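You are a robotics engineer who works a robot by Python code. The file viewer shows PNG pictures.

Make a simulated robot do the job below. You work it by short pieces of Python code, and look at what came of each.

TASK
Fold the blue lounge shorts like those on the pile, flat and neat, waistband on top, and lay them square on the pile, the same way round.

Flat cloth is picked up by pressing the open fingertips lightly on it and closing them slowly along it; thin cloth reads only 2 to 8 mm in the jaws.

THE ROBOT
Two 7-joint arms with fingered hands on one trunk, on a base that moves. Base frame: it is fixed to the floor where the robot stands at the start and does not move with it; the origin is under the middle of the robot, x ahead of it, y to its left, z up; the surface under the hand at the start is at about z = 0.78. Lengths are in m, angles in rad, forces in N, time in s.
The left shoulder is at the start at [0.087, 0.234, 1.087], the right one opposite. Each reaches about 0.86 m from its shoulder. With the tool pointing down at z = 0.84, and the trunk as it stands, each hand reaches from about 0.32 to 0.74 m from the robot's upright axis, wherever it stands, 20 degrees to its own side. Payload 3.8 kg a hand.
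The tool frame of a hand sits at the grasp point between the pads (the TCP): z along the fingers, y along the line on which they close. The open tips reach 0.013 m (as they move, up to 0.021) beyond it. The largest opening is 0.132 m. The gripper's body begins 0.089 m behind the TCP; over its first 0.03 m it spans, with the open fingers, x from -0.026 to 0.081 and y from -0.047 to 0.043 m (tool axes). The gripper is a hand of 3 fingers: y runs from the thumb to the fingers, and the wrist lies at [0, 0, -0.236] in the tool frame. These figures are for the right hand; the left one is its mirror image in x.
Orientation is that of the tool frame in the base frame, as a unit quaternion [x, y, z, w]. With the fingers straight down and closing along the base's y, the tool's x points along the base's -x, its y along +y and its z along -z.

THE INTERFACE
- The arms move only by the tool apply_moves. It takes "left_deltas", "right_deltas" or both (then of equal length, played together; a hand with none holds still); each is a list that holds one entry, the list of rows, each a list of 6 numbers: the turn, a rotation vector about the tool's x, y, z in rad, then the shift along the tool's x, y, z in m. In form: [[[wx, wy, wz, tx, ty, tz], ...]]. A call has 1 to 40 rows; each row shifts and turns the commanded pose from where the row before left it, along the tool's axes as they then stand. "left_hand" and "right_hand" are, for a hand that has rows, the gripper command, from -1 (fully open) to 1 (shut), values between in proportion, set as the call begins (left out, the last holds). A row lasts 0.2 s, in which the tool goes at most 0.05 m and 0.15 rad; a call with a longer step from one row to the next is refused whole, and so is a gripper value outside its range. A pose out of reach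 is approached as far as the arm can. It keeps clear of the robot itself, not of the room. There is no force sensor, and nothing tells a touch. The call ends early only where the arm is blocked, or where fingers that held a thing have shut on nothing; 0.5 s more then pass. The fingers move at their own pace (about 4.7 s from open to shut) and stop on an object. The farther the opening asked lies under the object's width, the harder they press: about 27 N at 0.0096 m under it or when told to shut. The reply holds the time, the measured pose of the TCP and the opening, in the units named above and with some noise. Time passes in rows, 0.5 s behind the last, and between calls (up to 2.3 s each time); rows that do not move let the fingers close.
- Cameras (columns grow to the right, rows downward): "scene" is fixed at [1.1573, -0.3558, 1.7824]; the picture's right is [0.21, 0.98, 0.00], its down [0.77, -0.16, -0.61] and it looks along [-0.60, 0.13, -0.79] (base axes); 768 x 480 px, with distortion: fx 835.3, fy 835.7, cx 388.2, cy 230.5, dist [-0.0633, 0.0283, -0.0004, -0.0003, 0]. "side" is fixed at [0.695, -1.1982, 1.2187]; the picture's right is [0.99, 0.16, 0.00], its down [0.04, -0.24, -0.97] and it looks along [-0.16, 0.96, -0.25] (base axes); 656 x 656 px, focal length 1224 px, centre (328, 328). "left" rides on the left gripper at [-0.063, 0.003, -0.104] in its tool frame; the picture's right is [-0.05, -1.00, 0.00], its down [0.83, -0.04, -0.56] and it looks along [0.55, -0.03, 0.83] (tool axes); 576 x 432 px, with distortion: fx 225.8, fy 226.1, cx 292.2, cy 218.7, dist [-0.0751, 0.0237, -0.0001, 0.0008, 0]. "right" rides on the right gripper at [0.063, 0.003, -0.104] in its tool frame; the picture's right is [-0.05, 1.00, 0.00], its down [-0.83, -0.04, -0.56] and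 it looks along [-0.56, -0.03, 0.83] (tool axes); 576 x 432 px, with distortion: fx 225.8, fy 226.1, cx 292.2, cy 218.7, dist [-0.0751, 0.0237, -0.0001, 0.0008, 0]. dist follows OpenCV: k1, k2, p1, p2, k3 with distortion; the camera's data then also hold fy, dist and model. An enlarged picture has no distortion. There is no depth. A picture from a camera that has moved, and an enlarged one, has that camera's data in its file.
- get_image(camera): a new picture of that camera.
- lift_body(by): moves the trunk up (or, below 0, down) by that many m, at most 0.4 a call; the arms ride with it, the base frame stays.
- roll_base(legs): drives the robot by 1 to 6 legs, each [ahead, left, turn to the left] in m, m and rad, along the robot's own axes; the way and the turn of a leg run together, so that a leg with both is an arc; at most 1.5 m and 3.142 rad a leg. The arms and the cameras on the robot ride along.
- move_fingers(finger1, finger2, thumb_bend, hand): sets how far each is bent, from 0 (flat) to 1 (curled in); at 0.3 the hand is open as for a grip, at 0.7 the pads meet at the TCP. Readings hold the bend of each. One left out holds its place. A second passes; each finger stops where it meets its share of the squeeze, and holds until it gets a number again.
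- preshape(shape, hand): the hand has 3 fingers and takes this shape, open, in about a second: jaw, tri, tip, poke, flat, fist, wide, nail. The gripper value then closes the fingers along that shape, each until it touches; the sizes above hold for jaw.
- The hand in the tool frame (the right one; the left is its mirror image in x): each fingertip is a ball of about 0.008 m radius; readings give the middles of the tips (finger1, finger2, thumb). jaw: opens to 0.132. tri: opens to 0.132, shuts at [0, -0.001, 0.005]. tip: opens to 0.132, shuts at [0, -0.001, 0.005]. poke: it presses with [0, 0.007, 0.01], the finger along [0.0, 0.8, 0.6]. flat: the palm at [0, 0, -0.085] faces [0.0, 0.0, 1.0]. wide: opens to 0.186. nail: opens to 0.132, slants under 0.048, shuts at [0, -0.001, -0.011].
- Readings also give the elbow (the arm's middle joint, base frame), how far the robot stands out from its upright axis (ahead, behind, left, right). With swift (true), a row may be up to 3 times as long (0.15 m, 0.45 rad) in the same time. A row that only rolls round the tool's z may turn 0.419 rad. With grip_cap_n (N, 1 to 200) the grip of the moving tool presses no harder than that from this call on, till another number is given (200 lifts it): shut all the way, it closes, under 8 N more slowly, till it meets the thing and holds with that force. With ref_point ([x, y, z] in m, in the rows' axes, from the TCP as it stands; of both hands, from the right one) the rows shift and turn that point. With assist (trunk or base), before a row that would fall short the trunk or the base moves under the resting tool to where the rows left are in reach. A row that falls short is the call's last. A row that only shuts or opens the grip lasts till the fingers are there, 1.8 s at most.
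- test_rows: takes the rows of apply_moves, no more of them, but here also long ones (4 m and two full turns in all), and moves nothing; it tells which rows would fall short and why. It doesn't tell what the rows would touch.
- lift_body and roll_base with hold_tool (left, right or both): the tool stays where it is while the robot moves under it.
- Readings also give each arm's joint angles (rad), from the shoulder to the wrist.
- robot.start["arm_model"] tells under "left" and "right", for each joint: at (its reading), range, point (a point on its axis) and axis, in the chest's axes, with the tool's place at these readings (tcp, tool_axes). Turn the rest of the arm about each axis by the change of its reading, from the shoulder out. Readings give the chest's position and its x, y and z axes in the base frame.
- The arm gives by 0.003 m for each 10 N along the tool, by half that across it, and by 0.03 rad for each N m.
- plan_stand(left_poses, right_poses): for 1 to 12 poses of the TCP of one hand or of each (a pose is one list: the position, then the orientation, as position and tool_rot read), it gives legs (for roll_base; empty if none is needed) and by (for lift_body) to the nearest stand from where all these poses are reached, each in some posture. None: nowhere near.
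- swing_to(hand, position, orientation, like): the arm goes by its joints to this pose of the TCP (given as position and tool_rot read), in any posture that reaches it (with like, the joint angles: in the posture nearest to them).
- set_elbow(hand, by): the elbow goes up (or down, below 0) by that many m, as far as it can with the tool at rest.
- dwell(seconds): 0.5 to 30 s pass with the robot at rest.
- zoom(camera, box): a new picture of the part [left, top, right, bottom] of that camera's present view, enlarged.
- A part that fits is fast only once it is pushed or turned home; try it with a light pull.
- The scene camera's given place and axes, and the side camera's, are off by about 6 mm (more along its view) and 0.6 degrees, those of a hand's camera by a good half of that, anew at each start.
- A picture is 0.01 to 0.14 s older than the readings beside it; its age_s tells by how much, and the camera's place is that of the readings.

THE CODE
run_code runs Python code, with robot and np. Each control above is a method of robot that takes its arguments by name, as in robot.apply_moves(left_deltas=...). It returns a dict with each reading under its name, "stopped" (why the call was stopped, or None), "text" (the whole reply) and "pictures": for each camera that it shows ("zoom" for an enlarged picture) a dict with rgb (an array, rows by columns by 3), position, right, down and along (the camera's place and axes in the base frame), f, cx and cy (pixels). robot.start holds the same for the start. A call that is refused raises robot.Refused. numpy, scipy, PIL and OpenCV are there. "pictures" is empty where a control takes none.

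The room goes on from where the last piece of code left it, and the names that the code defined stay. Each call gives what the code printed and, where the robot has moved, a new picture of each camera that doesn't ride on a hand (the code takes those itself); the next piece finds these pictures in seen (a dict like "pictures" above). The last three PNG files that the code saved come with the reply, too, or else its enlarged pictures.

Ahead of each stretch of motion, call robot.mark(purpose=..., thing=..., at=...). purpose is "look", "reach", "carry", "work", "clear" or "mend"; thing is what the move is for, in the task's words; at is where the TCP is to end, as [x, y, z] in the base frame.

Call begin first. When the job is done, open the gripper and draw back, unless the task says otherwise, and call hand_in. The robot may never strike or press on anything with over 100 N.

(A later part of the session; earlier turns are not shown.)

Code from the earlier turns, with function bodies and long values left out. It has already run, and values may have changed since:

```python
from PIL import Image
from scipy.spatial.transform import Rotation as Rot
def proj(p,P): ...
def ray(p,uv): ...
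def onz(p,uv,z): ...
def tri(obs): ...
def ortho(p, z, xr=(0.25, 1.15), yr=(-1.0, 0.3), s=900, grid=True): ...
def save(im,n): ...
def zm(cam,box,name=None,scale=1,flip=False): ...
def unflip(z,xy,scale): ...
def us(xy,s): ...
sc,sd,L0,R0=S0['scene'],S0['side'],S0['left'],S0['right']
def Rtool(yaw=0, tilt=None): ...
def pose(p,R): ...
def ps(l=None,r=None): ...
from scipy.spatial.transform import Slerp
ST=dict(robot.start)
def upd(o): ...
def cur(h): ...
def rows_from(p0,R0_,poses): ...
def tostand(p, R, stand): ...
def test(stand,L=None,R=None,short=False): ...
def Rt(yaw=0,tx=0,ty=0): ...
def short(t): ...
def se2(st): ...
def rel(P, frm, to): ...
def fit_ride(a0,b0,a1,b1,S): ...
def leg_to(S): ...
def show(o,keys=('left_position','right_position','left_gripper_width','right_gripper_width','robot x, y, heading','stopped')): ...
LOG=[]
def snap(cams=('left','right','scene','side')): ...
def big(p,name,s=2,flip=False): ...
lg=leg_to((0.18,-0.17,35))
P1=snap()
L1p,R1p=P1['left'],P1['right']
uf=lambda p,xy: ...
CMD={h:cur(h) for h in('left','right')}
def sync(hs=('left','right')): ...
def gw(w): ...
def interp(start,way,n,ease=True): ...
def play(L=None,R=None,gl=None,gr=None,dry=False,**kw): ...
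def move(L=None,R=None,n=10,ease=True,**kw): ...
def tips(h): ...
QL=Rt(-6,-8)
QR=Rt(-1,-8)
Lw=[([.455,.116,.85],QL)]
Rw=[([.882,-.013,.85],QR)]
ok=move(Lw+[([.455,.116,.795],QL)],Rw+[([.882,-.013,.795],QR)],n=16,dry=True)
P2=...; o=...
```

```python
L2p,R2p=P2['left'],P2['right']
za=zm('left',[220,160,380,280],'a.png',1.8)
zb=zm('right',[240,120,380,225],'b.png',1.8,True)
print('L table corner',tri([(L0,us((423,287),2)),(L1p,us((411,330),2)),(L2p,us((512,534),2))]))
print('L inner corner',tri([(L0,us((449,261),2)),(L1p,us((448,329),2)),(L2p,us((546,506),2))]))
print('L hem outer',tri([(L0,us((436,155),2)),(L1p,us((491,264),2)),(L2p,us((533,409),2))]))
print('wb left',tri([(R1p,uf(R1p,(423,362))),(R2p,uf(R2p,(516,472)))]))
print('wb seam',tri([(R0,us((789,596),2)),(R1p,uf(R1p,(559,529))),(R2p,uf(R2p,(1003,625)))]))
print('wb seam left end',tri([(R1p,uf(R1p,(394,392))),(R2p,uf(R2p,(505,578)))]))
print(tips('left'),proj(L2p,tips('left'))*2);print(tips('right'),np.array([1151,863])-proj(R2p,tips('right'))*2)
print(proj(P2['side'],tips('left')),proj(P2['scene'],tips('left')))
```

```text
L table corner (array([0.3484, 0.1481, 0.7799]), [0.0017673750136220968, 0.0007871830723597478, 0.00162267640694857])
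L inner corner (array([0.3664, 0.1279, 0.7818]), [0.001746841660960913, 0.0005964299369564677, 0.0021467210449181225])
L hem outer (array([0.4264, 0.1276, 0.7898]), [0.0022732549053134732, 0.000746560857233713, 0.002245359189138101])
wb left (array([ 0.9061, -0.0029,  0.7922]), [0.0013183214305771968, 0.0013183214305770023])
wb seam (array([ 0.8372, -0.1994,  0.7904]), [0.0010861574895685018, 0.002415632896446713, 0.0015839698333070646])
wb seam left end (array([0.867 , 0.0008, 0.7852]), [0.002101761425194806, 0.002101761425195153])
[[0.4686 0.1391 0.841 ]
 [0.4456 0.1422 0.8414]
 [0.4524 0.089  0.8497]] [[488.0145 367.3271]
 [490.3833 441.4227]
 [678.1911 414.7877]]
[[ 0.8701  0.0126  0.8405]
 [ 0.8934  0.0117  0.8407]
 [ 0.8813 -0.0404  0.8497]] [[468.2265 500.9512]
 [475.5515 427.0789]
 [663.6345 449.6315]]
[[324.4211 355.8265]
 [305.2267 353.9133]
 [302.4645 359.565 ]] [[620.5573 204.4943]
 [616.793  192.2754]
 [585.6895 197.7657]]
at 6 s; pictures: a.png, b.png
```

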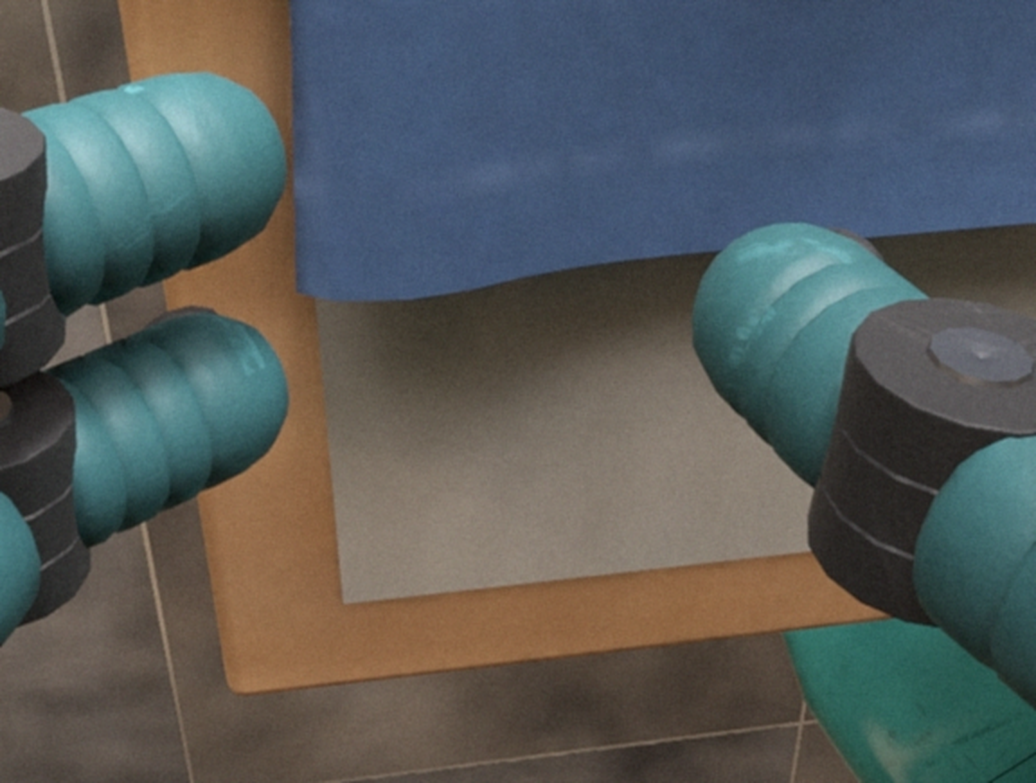

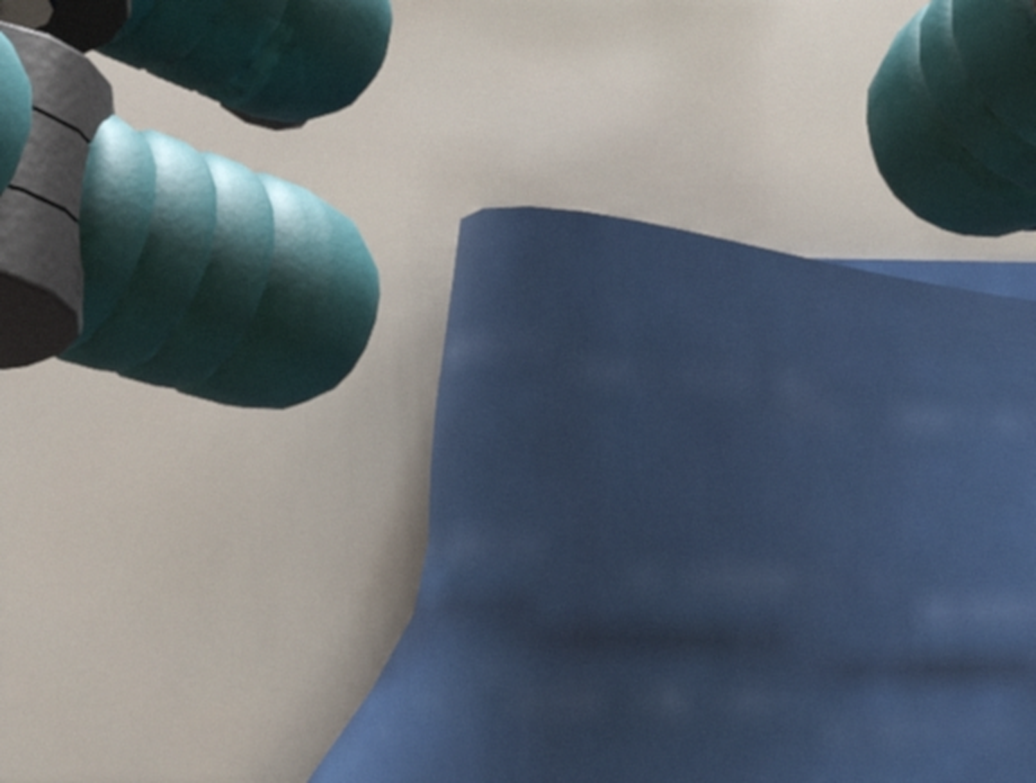

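```python
o=move([([.455,.119,.797],QL)],[([.882,-.013,.797],QR)],n=7)
print(tips('left'),tips('right'))
P3=snap(('left','right'))
za=zm('left',[190,130,400,290],'a.png',1.8)
zb=zm('right',[190,130,400,290],'b.png',1.8,True)
zc=zm('side',[250,350,360,460],'c.png',1.3)
```

```text
left [0.4548 0.1195 0.8004] err [-0.2  0.5  3.4] rot [0.3 0.1 0.4] w 0.0367 [[-0.0117, 0.0246, 0.0039], [0.012, 0.0243, 0.0042], [-0.0004, -0.0271, 0.0041]]
right [ 0.882  -0.0126  0.7994] err [0.  0.4 2.4] rot [-0.  -0.3  0.1] w 0.0367 [[0.0111, 0.0254, 0.0051], [-0.0124, 0.0251, 0.0045], [-0.0001, -0.0272, 0.0039]]
[[0.4689 0.1421 0.7934]
 [0.4452 0.1441 0.7929]
 [0.4525 0.0922 0.8   ]] [[ 0.8713  0.012   0.7907]
 [ 0.8948  0.0114  0.7915]
 [ 0.8817 -0.0401  0.7993]]
at 8 s; pictures: scene, side, a.png, b.png, c.png
```

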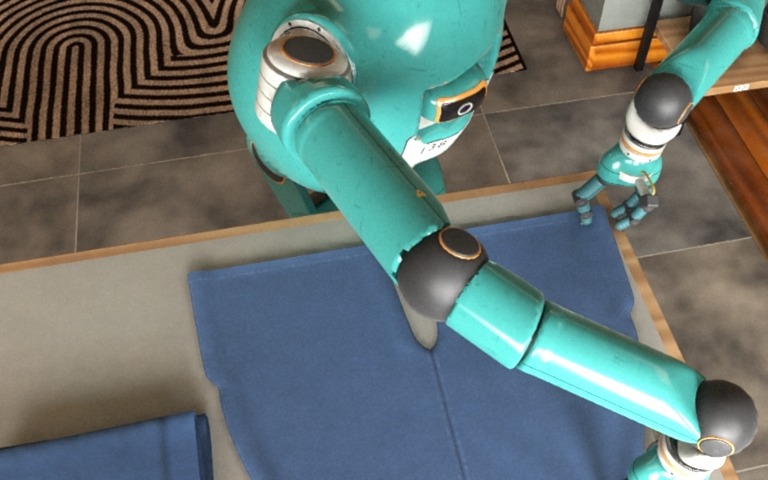

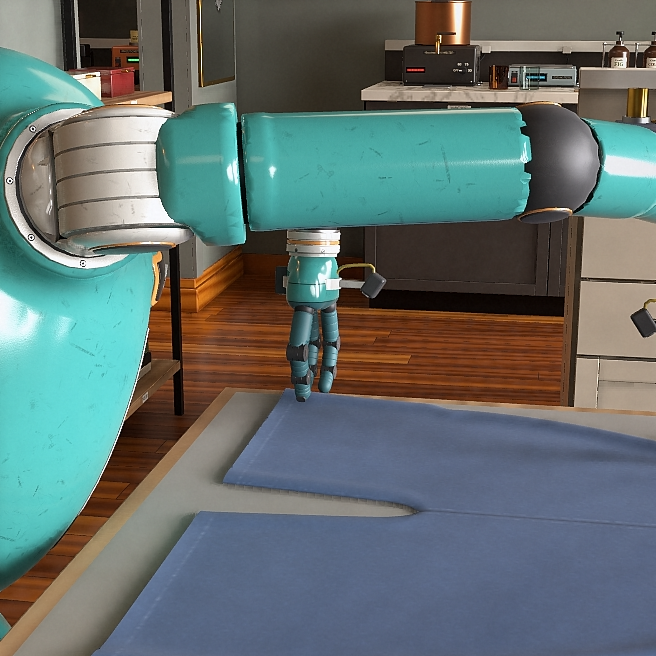

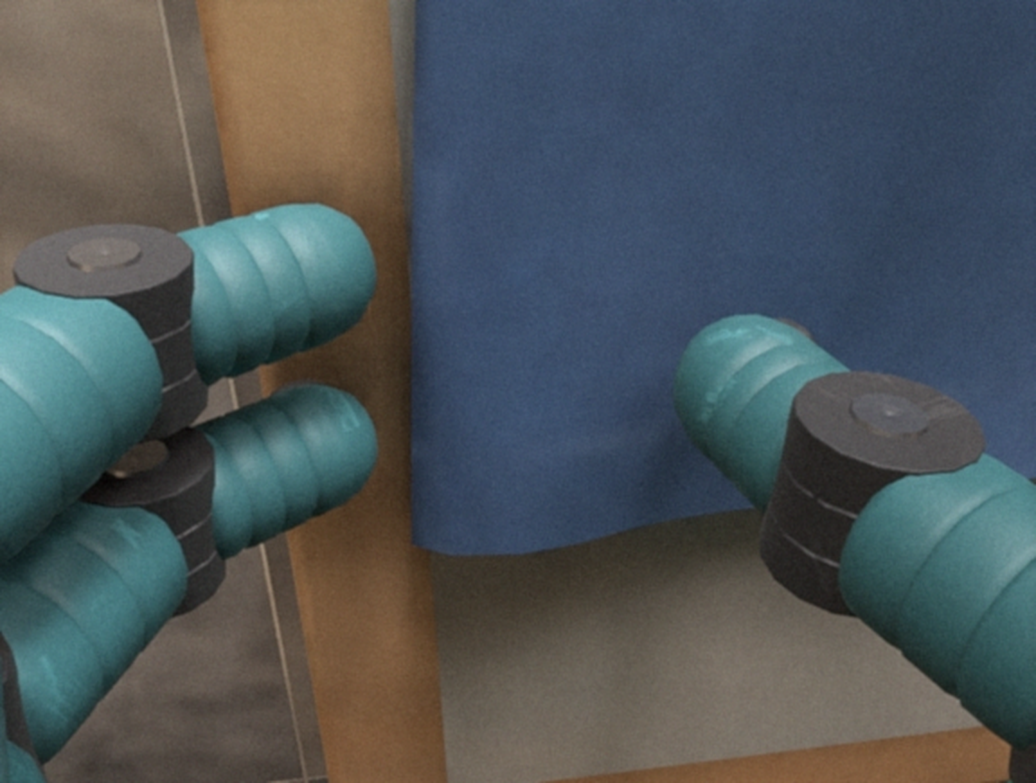

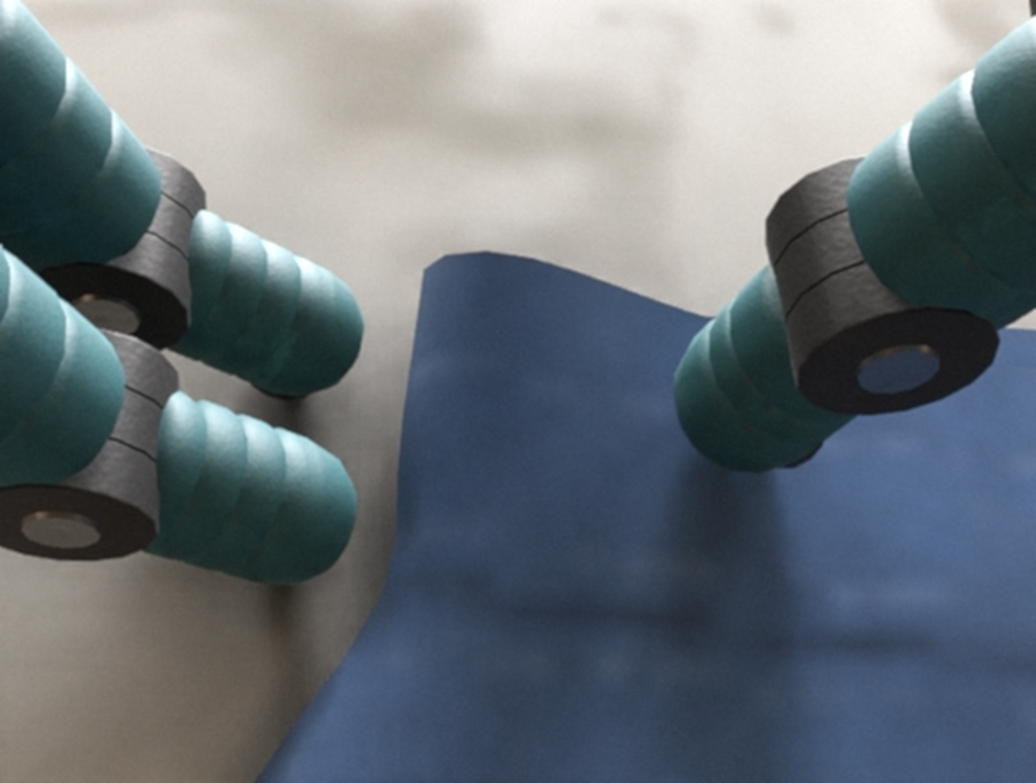

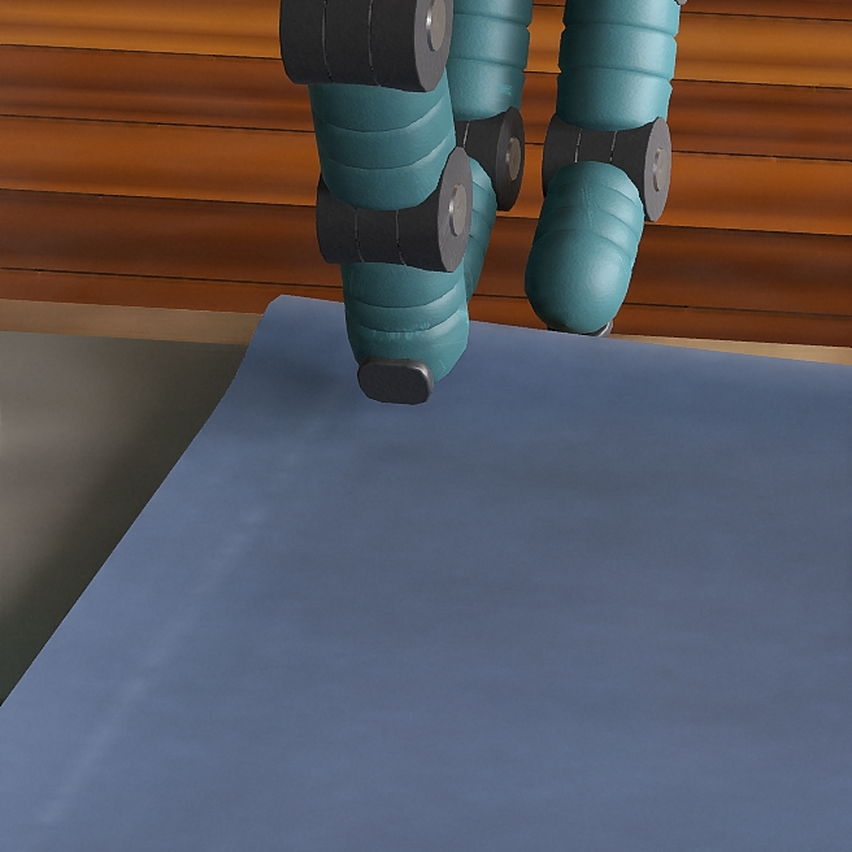

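```python
robot.mark(purpose='work',thing='pinch the left hem corner and waistband corner',at=[0.455,0.104,0.80])
o=move([([.454,.1095,.8005],QL)],[([.882,-.0225,.7985],QR)],n=4,ease=False,gl=gw(0.016),gr=gw(0.016))
print(tips('left'),tips('right'))
za=zm('left',[190,130,400,290],'a.png',1.8)
zb=zm('right',[190,130,400,290],'b.png',1.8,True)
zc=zm('side',[250,350,360,460],'c.png',1.3)
```

```text
left [0.4539 0.1092 0.8012] err [-0.1 -0.3  0.7] rot [-0.   0.2 -0.1] w 0.0075 [[-0.0122, 0.0048, 0.0027], [0.0114, 0.0062, 0.0013], [-0.0002, -0.003, -0.0013]]
right [ 0.8814 -0.0225  0.7986] err [-0.6  0.   0.1] rot [-0.3 -0.3  0.1] w 0.0129 [[0.0116, 0.0085, 0.0032], [-0.0111, 0.0091, 0.0024], [0.0002, -0.0087, 0.0001]]
[[0.4665 0.1123 0.798 ]
 [0.4432 0.1163 0.7989]
 [0.4538 0.1064 0.8029]] [[ 0.87   -0.0144  0.7941]
 [ 0.8927 -0.014   0.795 ]
 [ 0.8811 -0.0311  0.7997]]
at 10 s; pictures: scene, side, a.png, b.png, c.png
```

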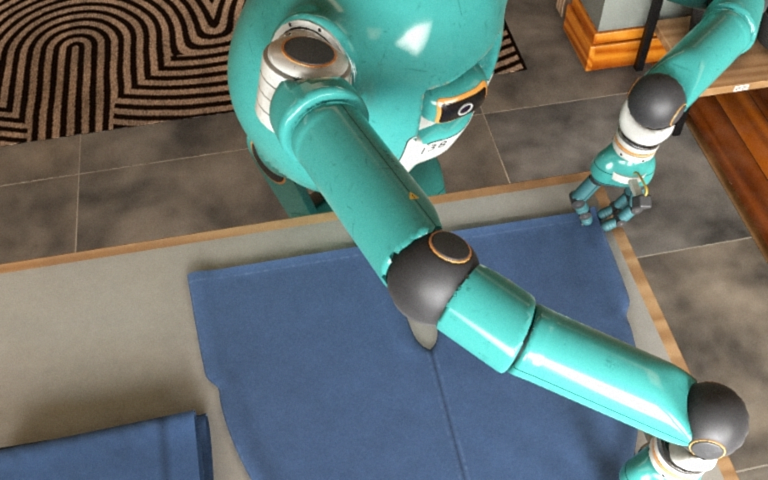

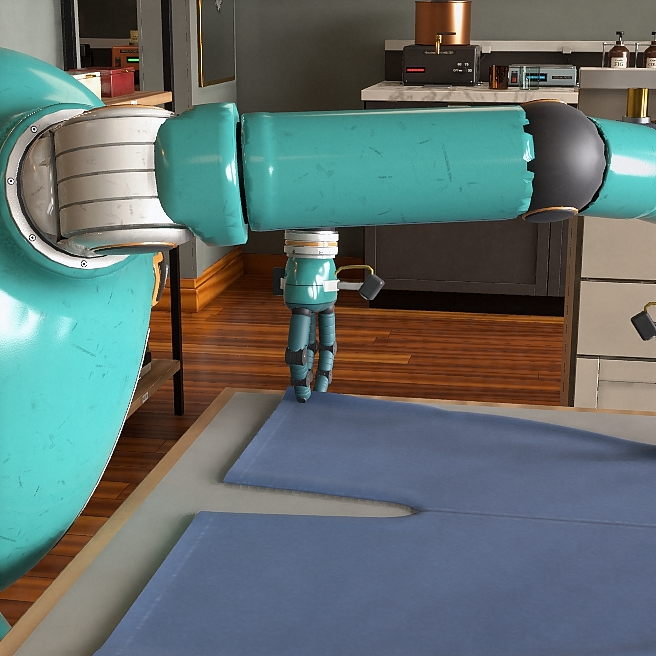

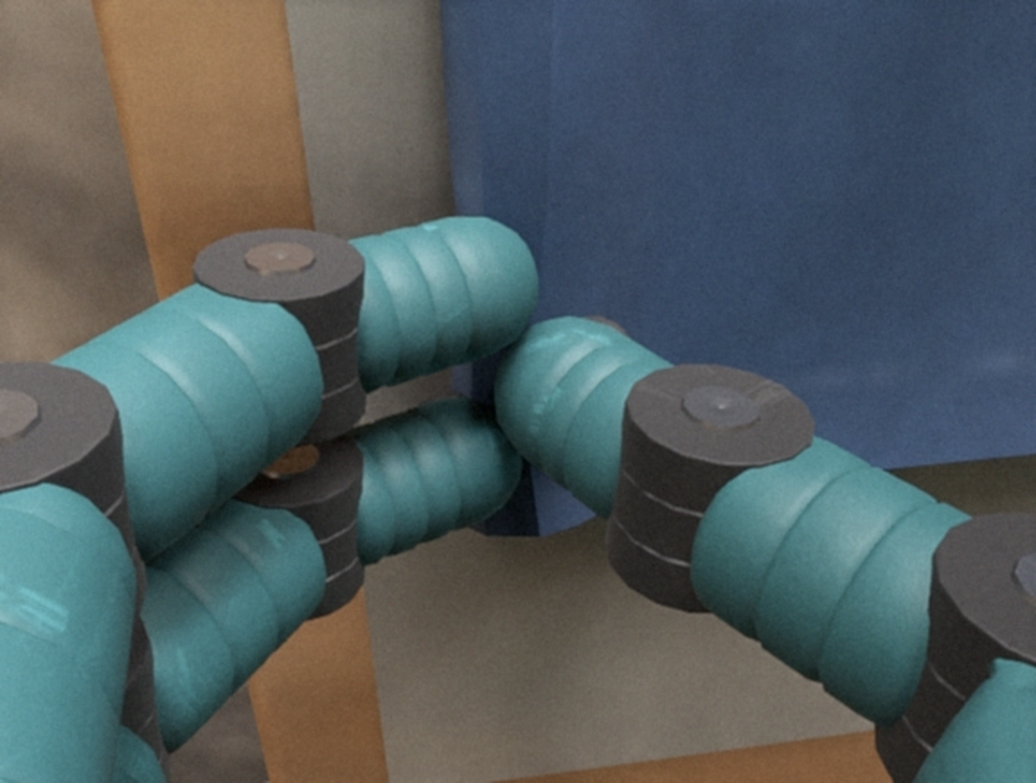

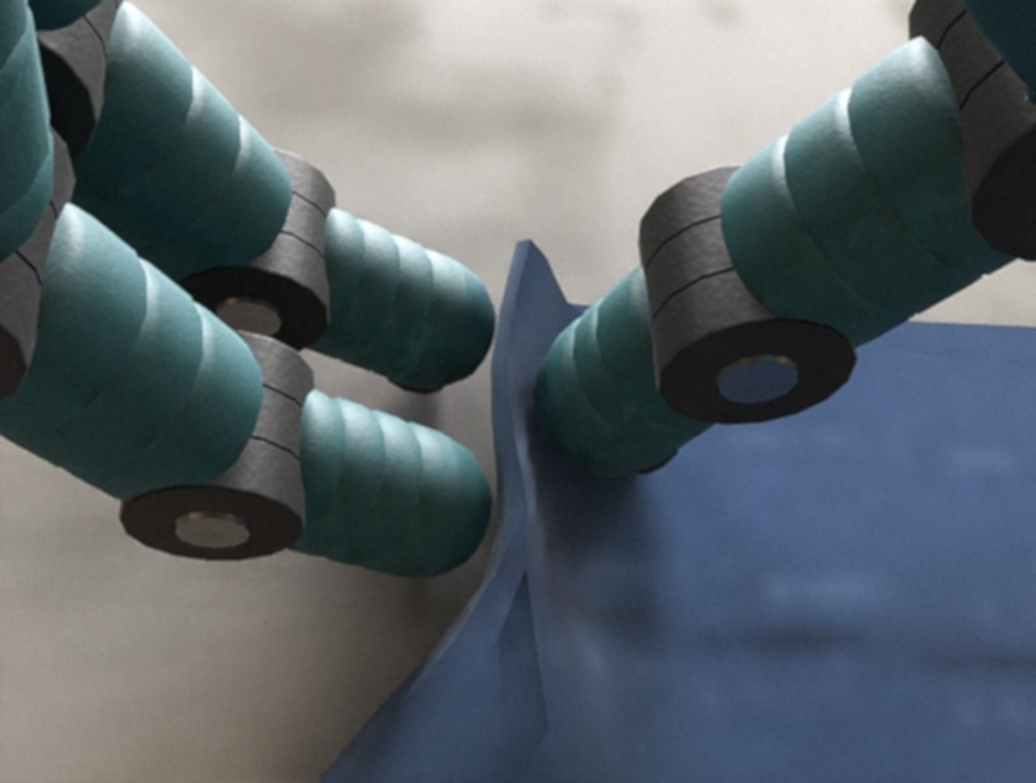

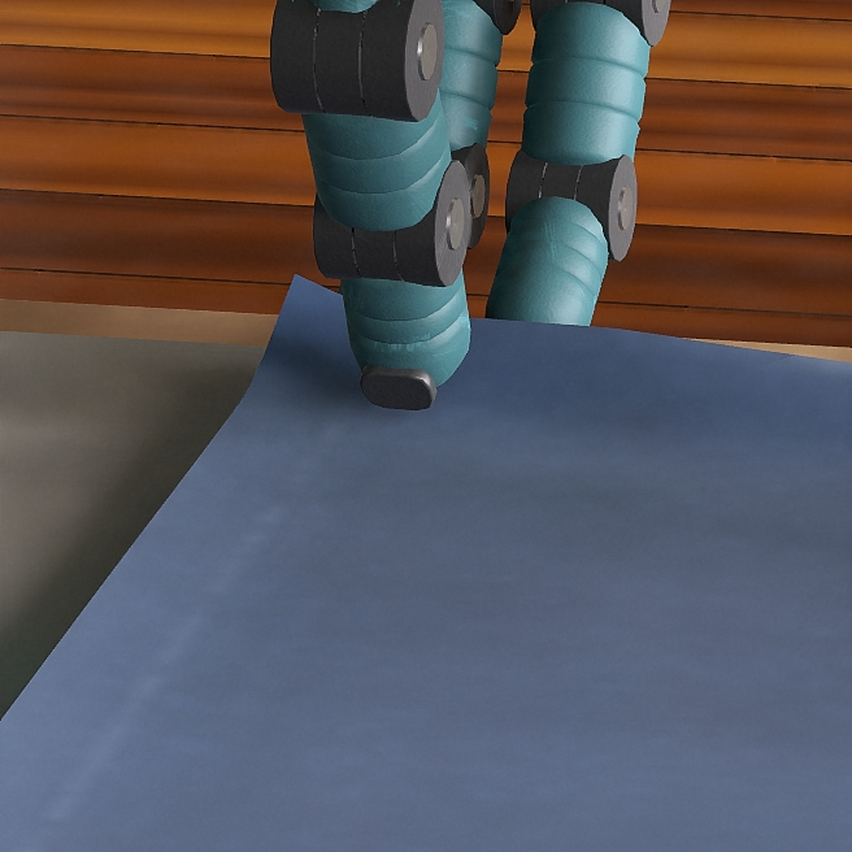

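```python
print(o['text'])
P4=snap(('left','right'))
big(P4['left'],'a.png');big(P4['right'],'b.png',flip=True)
zc=zm('scene',[550,170,678,250],'c.png',1.3)
```

```text
time_s: 9.4
left_position: [0.4539, 0.1092, 0.8012]
left_tool_rot: [0.053, 0.996, -0.07, 0.002]
left_gripper_width: 0.0075
left_shape: jaw
left_bend: [0.72, 0.72, 0.73]
left_fingertips: [[-0.0122, 0.0048, 0.0027], [0.0114, 0.0062, 0.0013], [-0.0002, -0.003, -0.0013]]
left_joint angles: [1.634, 0.934, -1.161, 2.147, -1.646, 1.497, -0.747]
left_elbow: [0.2539, 0.3642, 1.028]
right_position: [0.8814, -0.0225, 0.7986]
right_tool_rot: [0.008, 0.997, -0.072, 0.003]
right_gripper_width: 0.0129
right_shape: jaw
right_bend: [0.7, 0.7, 0.67]
right_fingertips: [[0.0116, 0.0085, 0.0032], [-0.0111, 0.0091, 0.0024], [0.0002, -0.0087, 0.0001]]
right_joint angles: [1.957, 0.876, -1.686, 0.888, -1.342, 1.44, 2.618]
right_elbow: [0.7043, -0.2211, 1.0981]
left joints allow a turn about the tool's z of: [2.269, -3.665]
right joints allow a turn about the tool's z of: [0.349, -5.585]
trunk travel left (down, up): [-0.379, 0.102]
robot x, y, heading: [0.186, -0.1643, 0.622]
stands out: [0.72, 0.28, 0.45, 0.42]
chest position: [0.2165, -0.1425, 1.0793]
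chest axes: [[0.7281, 0.5234, -0.4425], [-0.5837, 0.8119, -0.0001], [0.3593, 0.2584, 0.8968]]
at 10 s; pictures: a.png, b.png, c.png
```

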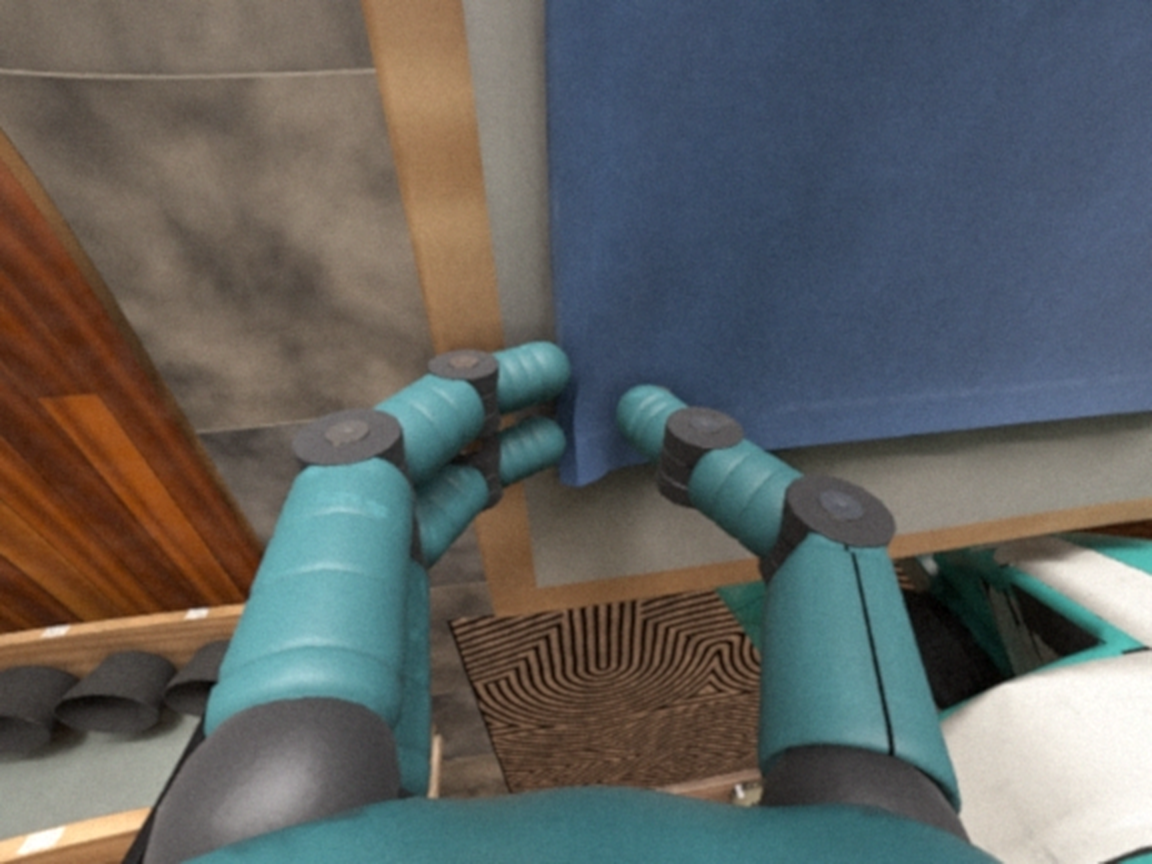

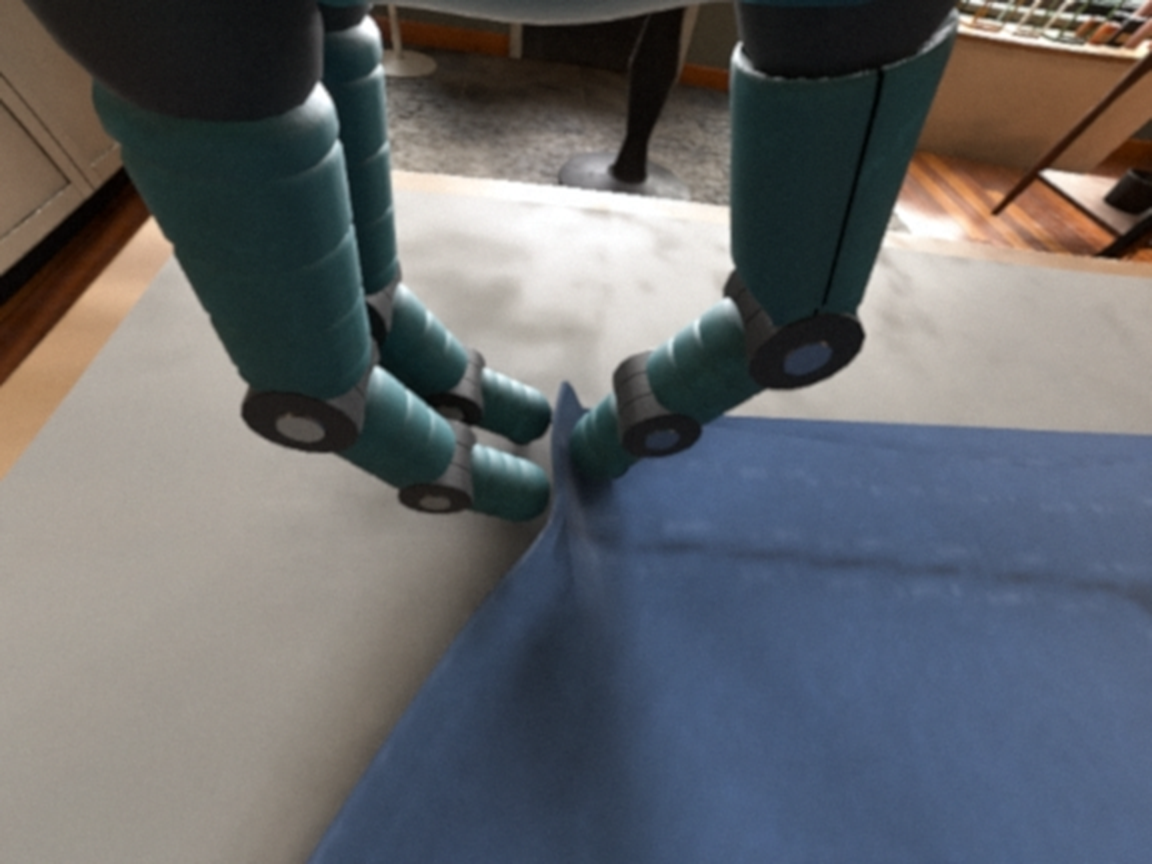

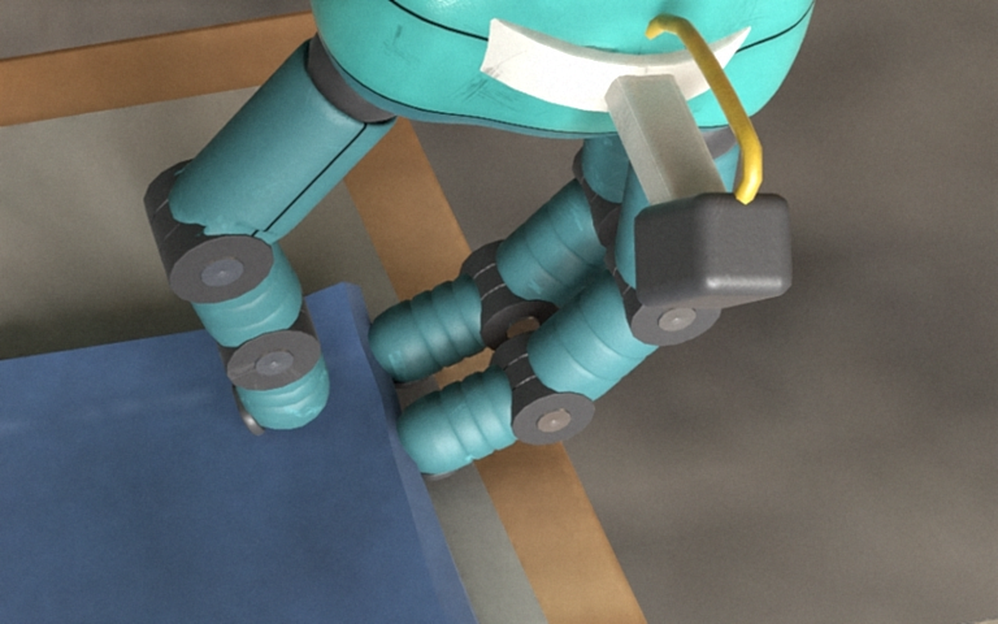

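```python
def onx(p,uv,x):
    d=ray(p,uv); return p['position']+d*(x-p['position'][0])/d[0]
print(onx(P4['right'],uf(P4['right'],(566,381)),0.906),onx(P4['left'],us((580,487),2),0.4264))
print(tips('left'),tips('right'),ST['left_gripper_width'],ST['right_gripper_width'],ST['left_bend'],ST['right_bend'])
za=zm('left',[230,160,360,260],'a.png',1.8)
zb=zm('right',[230,160,360,260],'b.png',1.8,True)
```

```text
[ 0.906  -0.0241  0.7966] [0.4264 0.1106 0.7955]
[[0.4665 0.1123 0.798 ]
 [0.4432 0.1163 0.7989]
 [0.4538 0.1064 0.8029]] [[ 0.87   -0.0144  0.7941]
 [ 0.8927 -0.014   0.795 ]
 [ 0.8811 -0.0311  0.7997]] 0.0075 0.0129 [0.72, 0.72, 0.73] [0.7, 0.7, 0.67]
at 10 s; pictures: a.png, b.png
```

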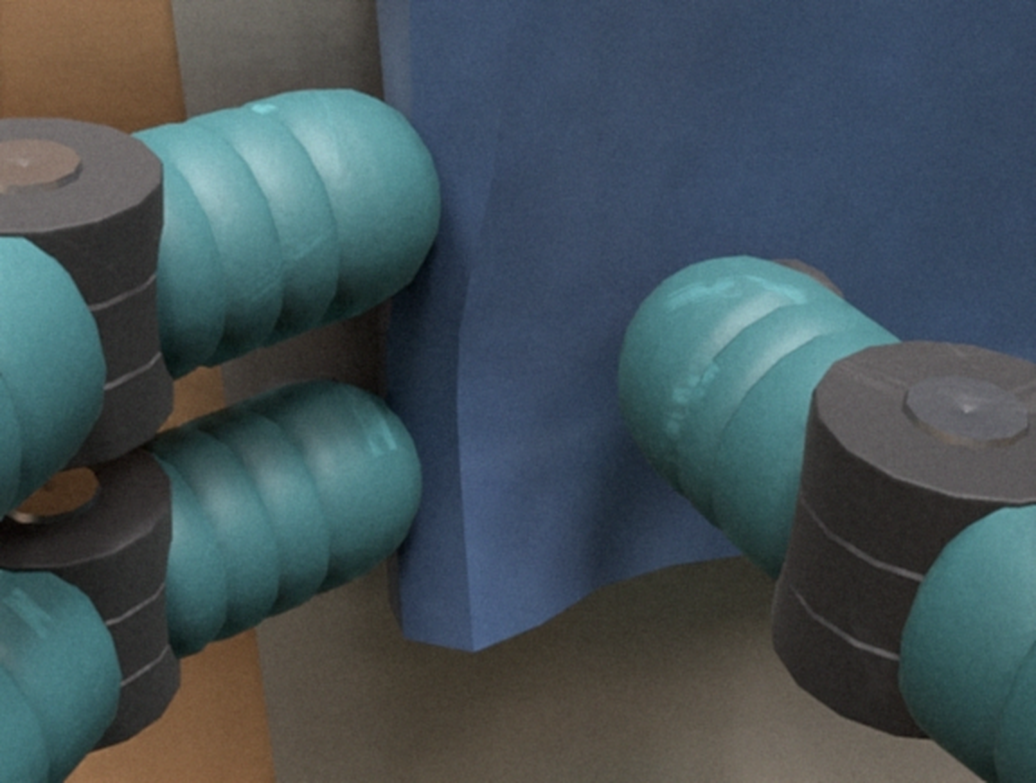

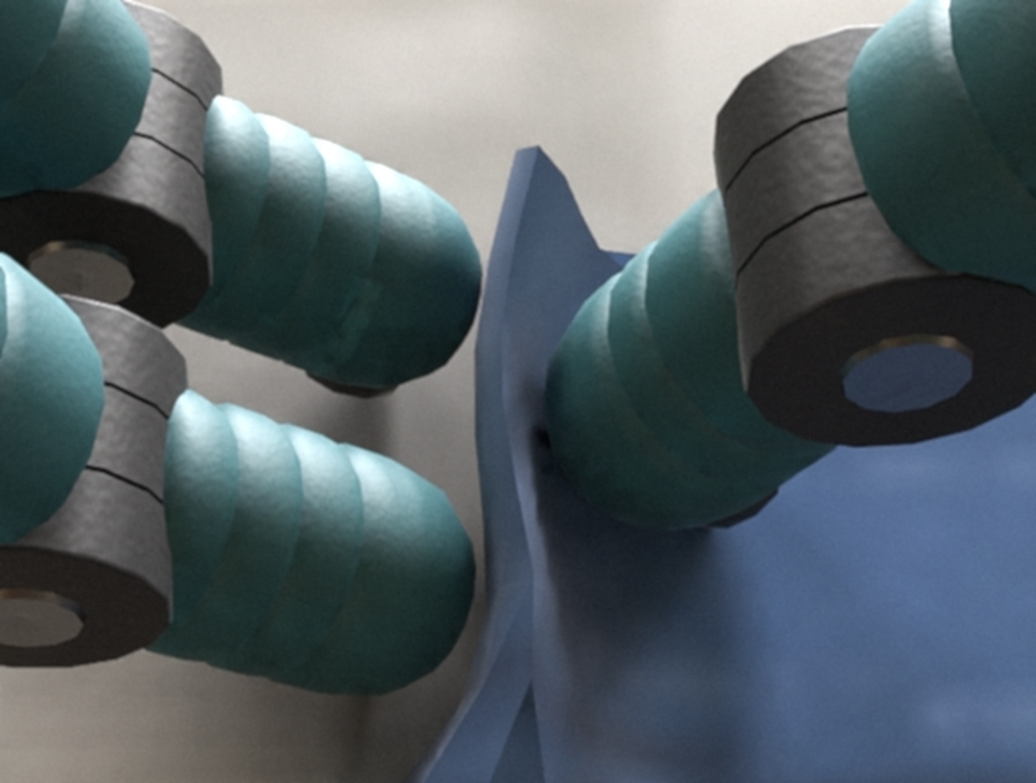

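```python
robot.mark(purpose='mend',thing='take a deeper pinch of the hem corner and waistband corner',at=[0.453,0.094,0.799])
QL2=Rt(-6,-3); QR2=Rt(-1,-3)
L=interp(CMD['left'],[([.453,.094,.805],QL)],6,False); L+=interp(L[-1],[([.453,.094,.7990],QL2)],3,False)
R=interp(CMD['right'],[([.882,-.0405,.803],QR)],6,False); R+=interp(R[-1],[([.882,-.0405,.7970],QR2)],3,False)
o=play(L,R,gl=gw(0.05),gr=gw(0.05))
print(tips('left'),tips('right'))
za=zm('left',[190,130,400,290],'a.png',1.8)
zb=zm('right',[190,130,400,290],'b.png',1.8,True)
zc=zm('side',[250,350,360,460],'c.png',1.3)
```

```text
left [0.4527 0.0941 0.7999] err [-0.3  0.1  0.9] rot [-0.1 -0.1  0. ] w 0.05 [[-0.0118, 0.0331, 0.005], [0.0124, 0.0343, 0.0049], [0.0, -0.0349, 0.0042]]
right [ 0.8818 -0.0407  0.7982] err [-0.2 -0.2  1.2] rot [0.1 0.1 0.2] w 0.0496 [[0.0121, 0.033, 0.005], [-0.0117, 0.0333, 0.0046], [-0.0001, -0.0336, 0.004]]
[[0.4679 0.1255 0.7932]
 [0.4439 0.1292 0.7931]
 [0.4491 0.0592 0.7976]] [[ 0.8701 -0.0078  0.7916]
 [ 0.894  -0.0078  0.7919]
 [ 0.8814 -0.0745  0.7959]]
at 12 s; pictures: scene, side, a.png, b.png, c.png
```

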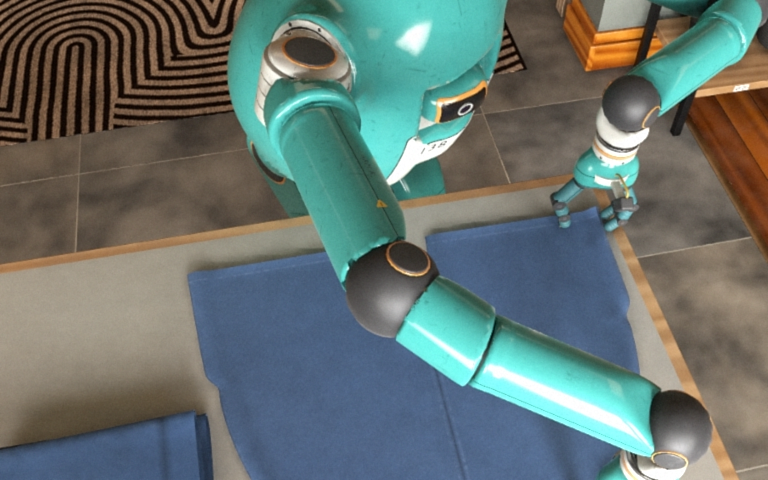

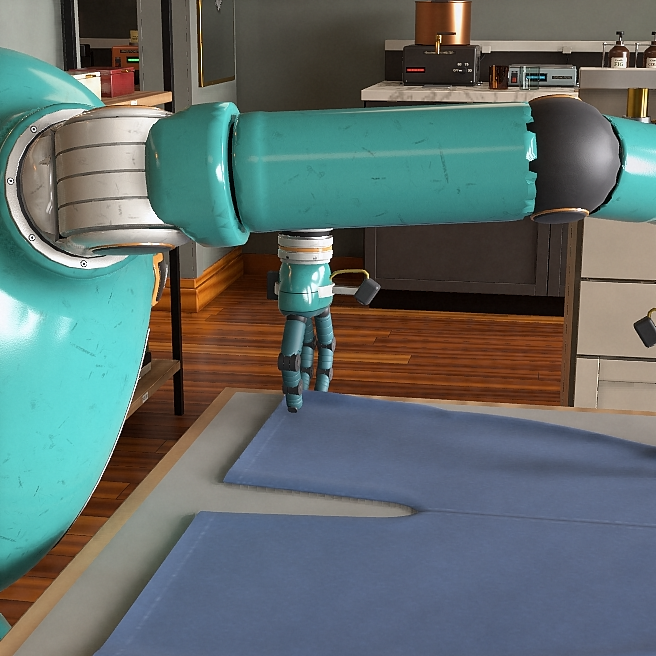

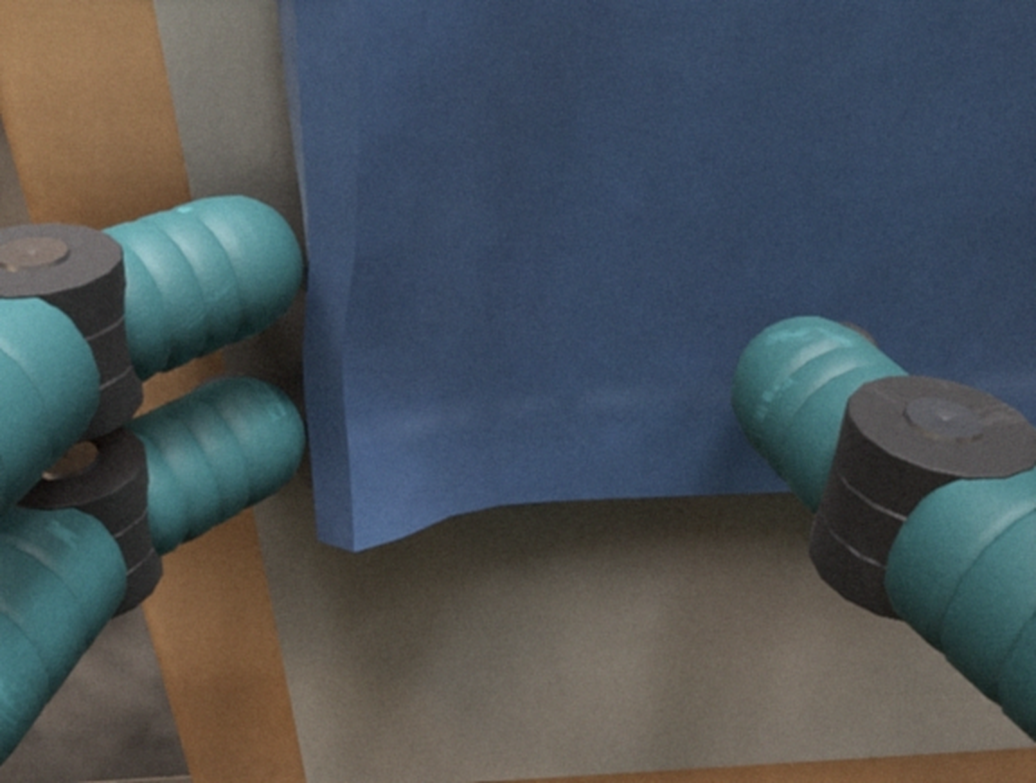

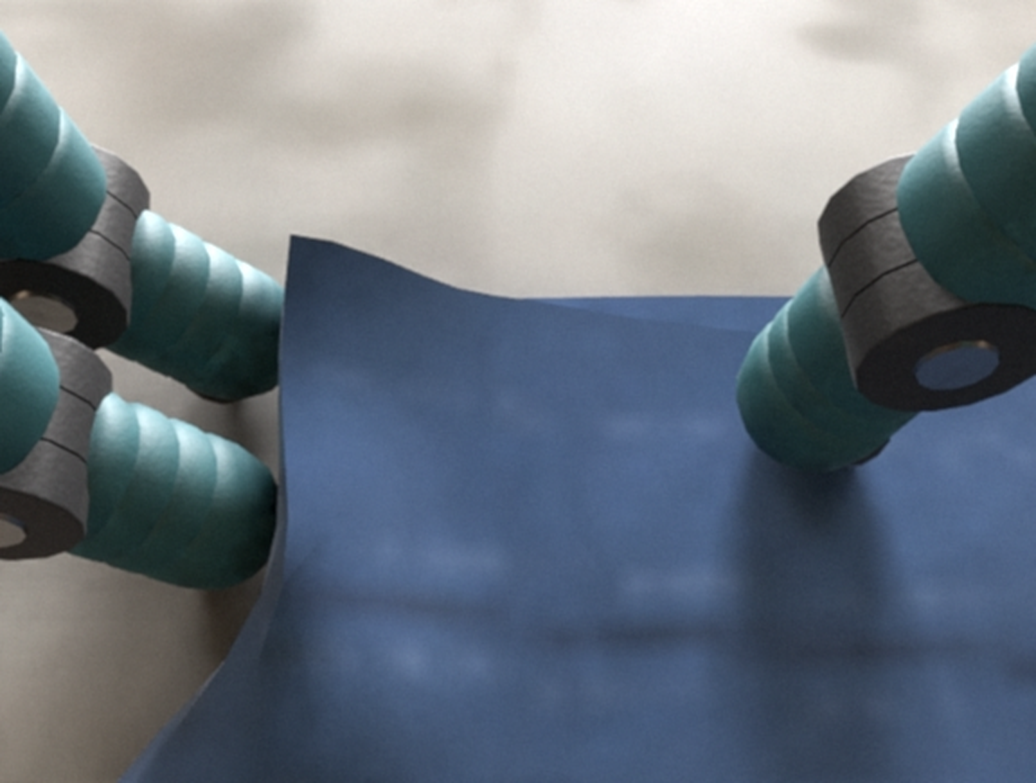

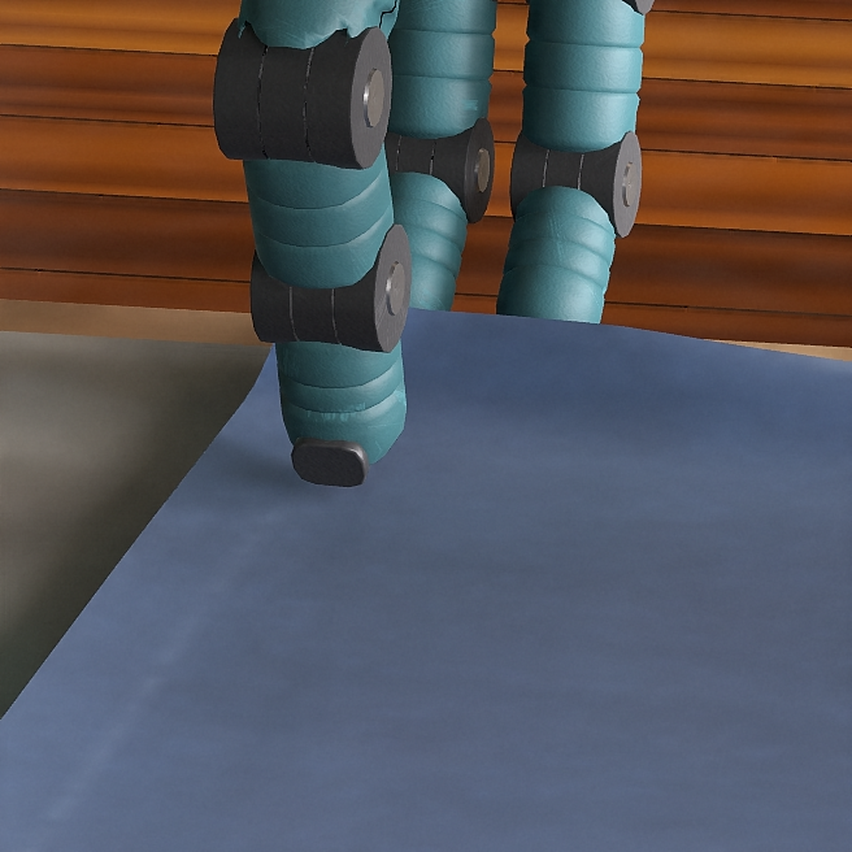

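```python
robot.mark(purpose='work',thing='pinch the left hem corner and waistband corner',at=[0.453,0.08,0.798])
QL3=Rt(-6,0); QR3=Rt(-1,0)
o=move([([.453,.094,.7972],QL3)],[([.882,-.0405,.7955],QR3)],n=2,ease=False)
print(tips('left'),tips('right'))
o=move([([.4525,.083,.7975],QL3)],[([.882,-.0515,.7958],QR3)],n=5,ease=False,gl=gw(0.022),gr=gw(0.022))
print(tips('left'),tips('right'))
za=zm('left',[190,130,400,290],'a.png',1.8)
zb=zm('right',[190,130,400,290],'b.png',1.8,True)
zc=zm('side',[250,350,360,460],'c.png',1.3)
```

```text
left [0.452  0.0936 0.7983] err [-1.  -0.4  1.1] rot [-0.1  0.2  0. ] w 0.0503 [[-0.0118, 0.0331, 0.005], [0.012, 0.0327, 0.0051], [0.0, -0.0349, 0.0042]]
right [ 0.882  -0.0405  0.7984] err [0.  0.  2.9] rot [-0.3 -0.1  0.1] w 0.0507 [[0.0121, 0.033, 0.005], [-0.011, 0.0341, 0.0062], [0.0001, -0.0351, 0.0044]]
[[0.4672 0.1253 0.7932]
 [0.4434 0.1274 0.7932]
 [0.4484 0.0589 0.7942]] [[ 0.8704 -0.0073  0.7932]
 [ 0.8936 -0.0066  0.792 ]
 [ 0.8813 -0.0756  0.7942]]
left [0.4515 0.0823 0.7984] err [-1.  -0.7  0.9] rot [ 0.   0.2 -0.1] w 0.0143 [[-0.0116, 0.0124, 0.0043], [0.0125, 0.0107, 0.0031], [0.0005, -0.0103, 0.0011]]
right [ 0.8812 -0.0512  0.7976] err [-0.8  0.3  1.8] rot [-0.  -0.1  0.2] w 0.015 [[0.0116, 0.0107, 0.0044], [-0.0118, 0.0109, 0.0029], [-0.0001, -0.0108, 0.0011]]
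[[0.4643 0.0934 0.7941]
 [0.4402 0.0943 0.7953]
 [0.4499 0.0721 0.7973]] [[ 0.8698 -0.0403  0.7932]
 [ 0.8932 -0.0405  0.7947]
 [ 0.8812 -0.062   0.7965]]
at 15 s; pictures: scene, side, a.png, b.png, c.png
```

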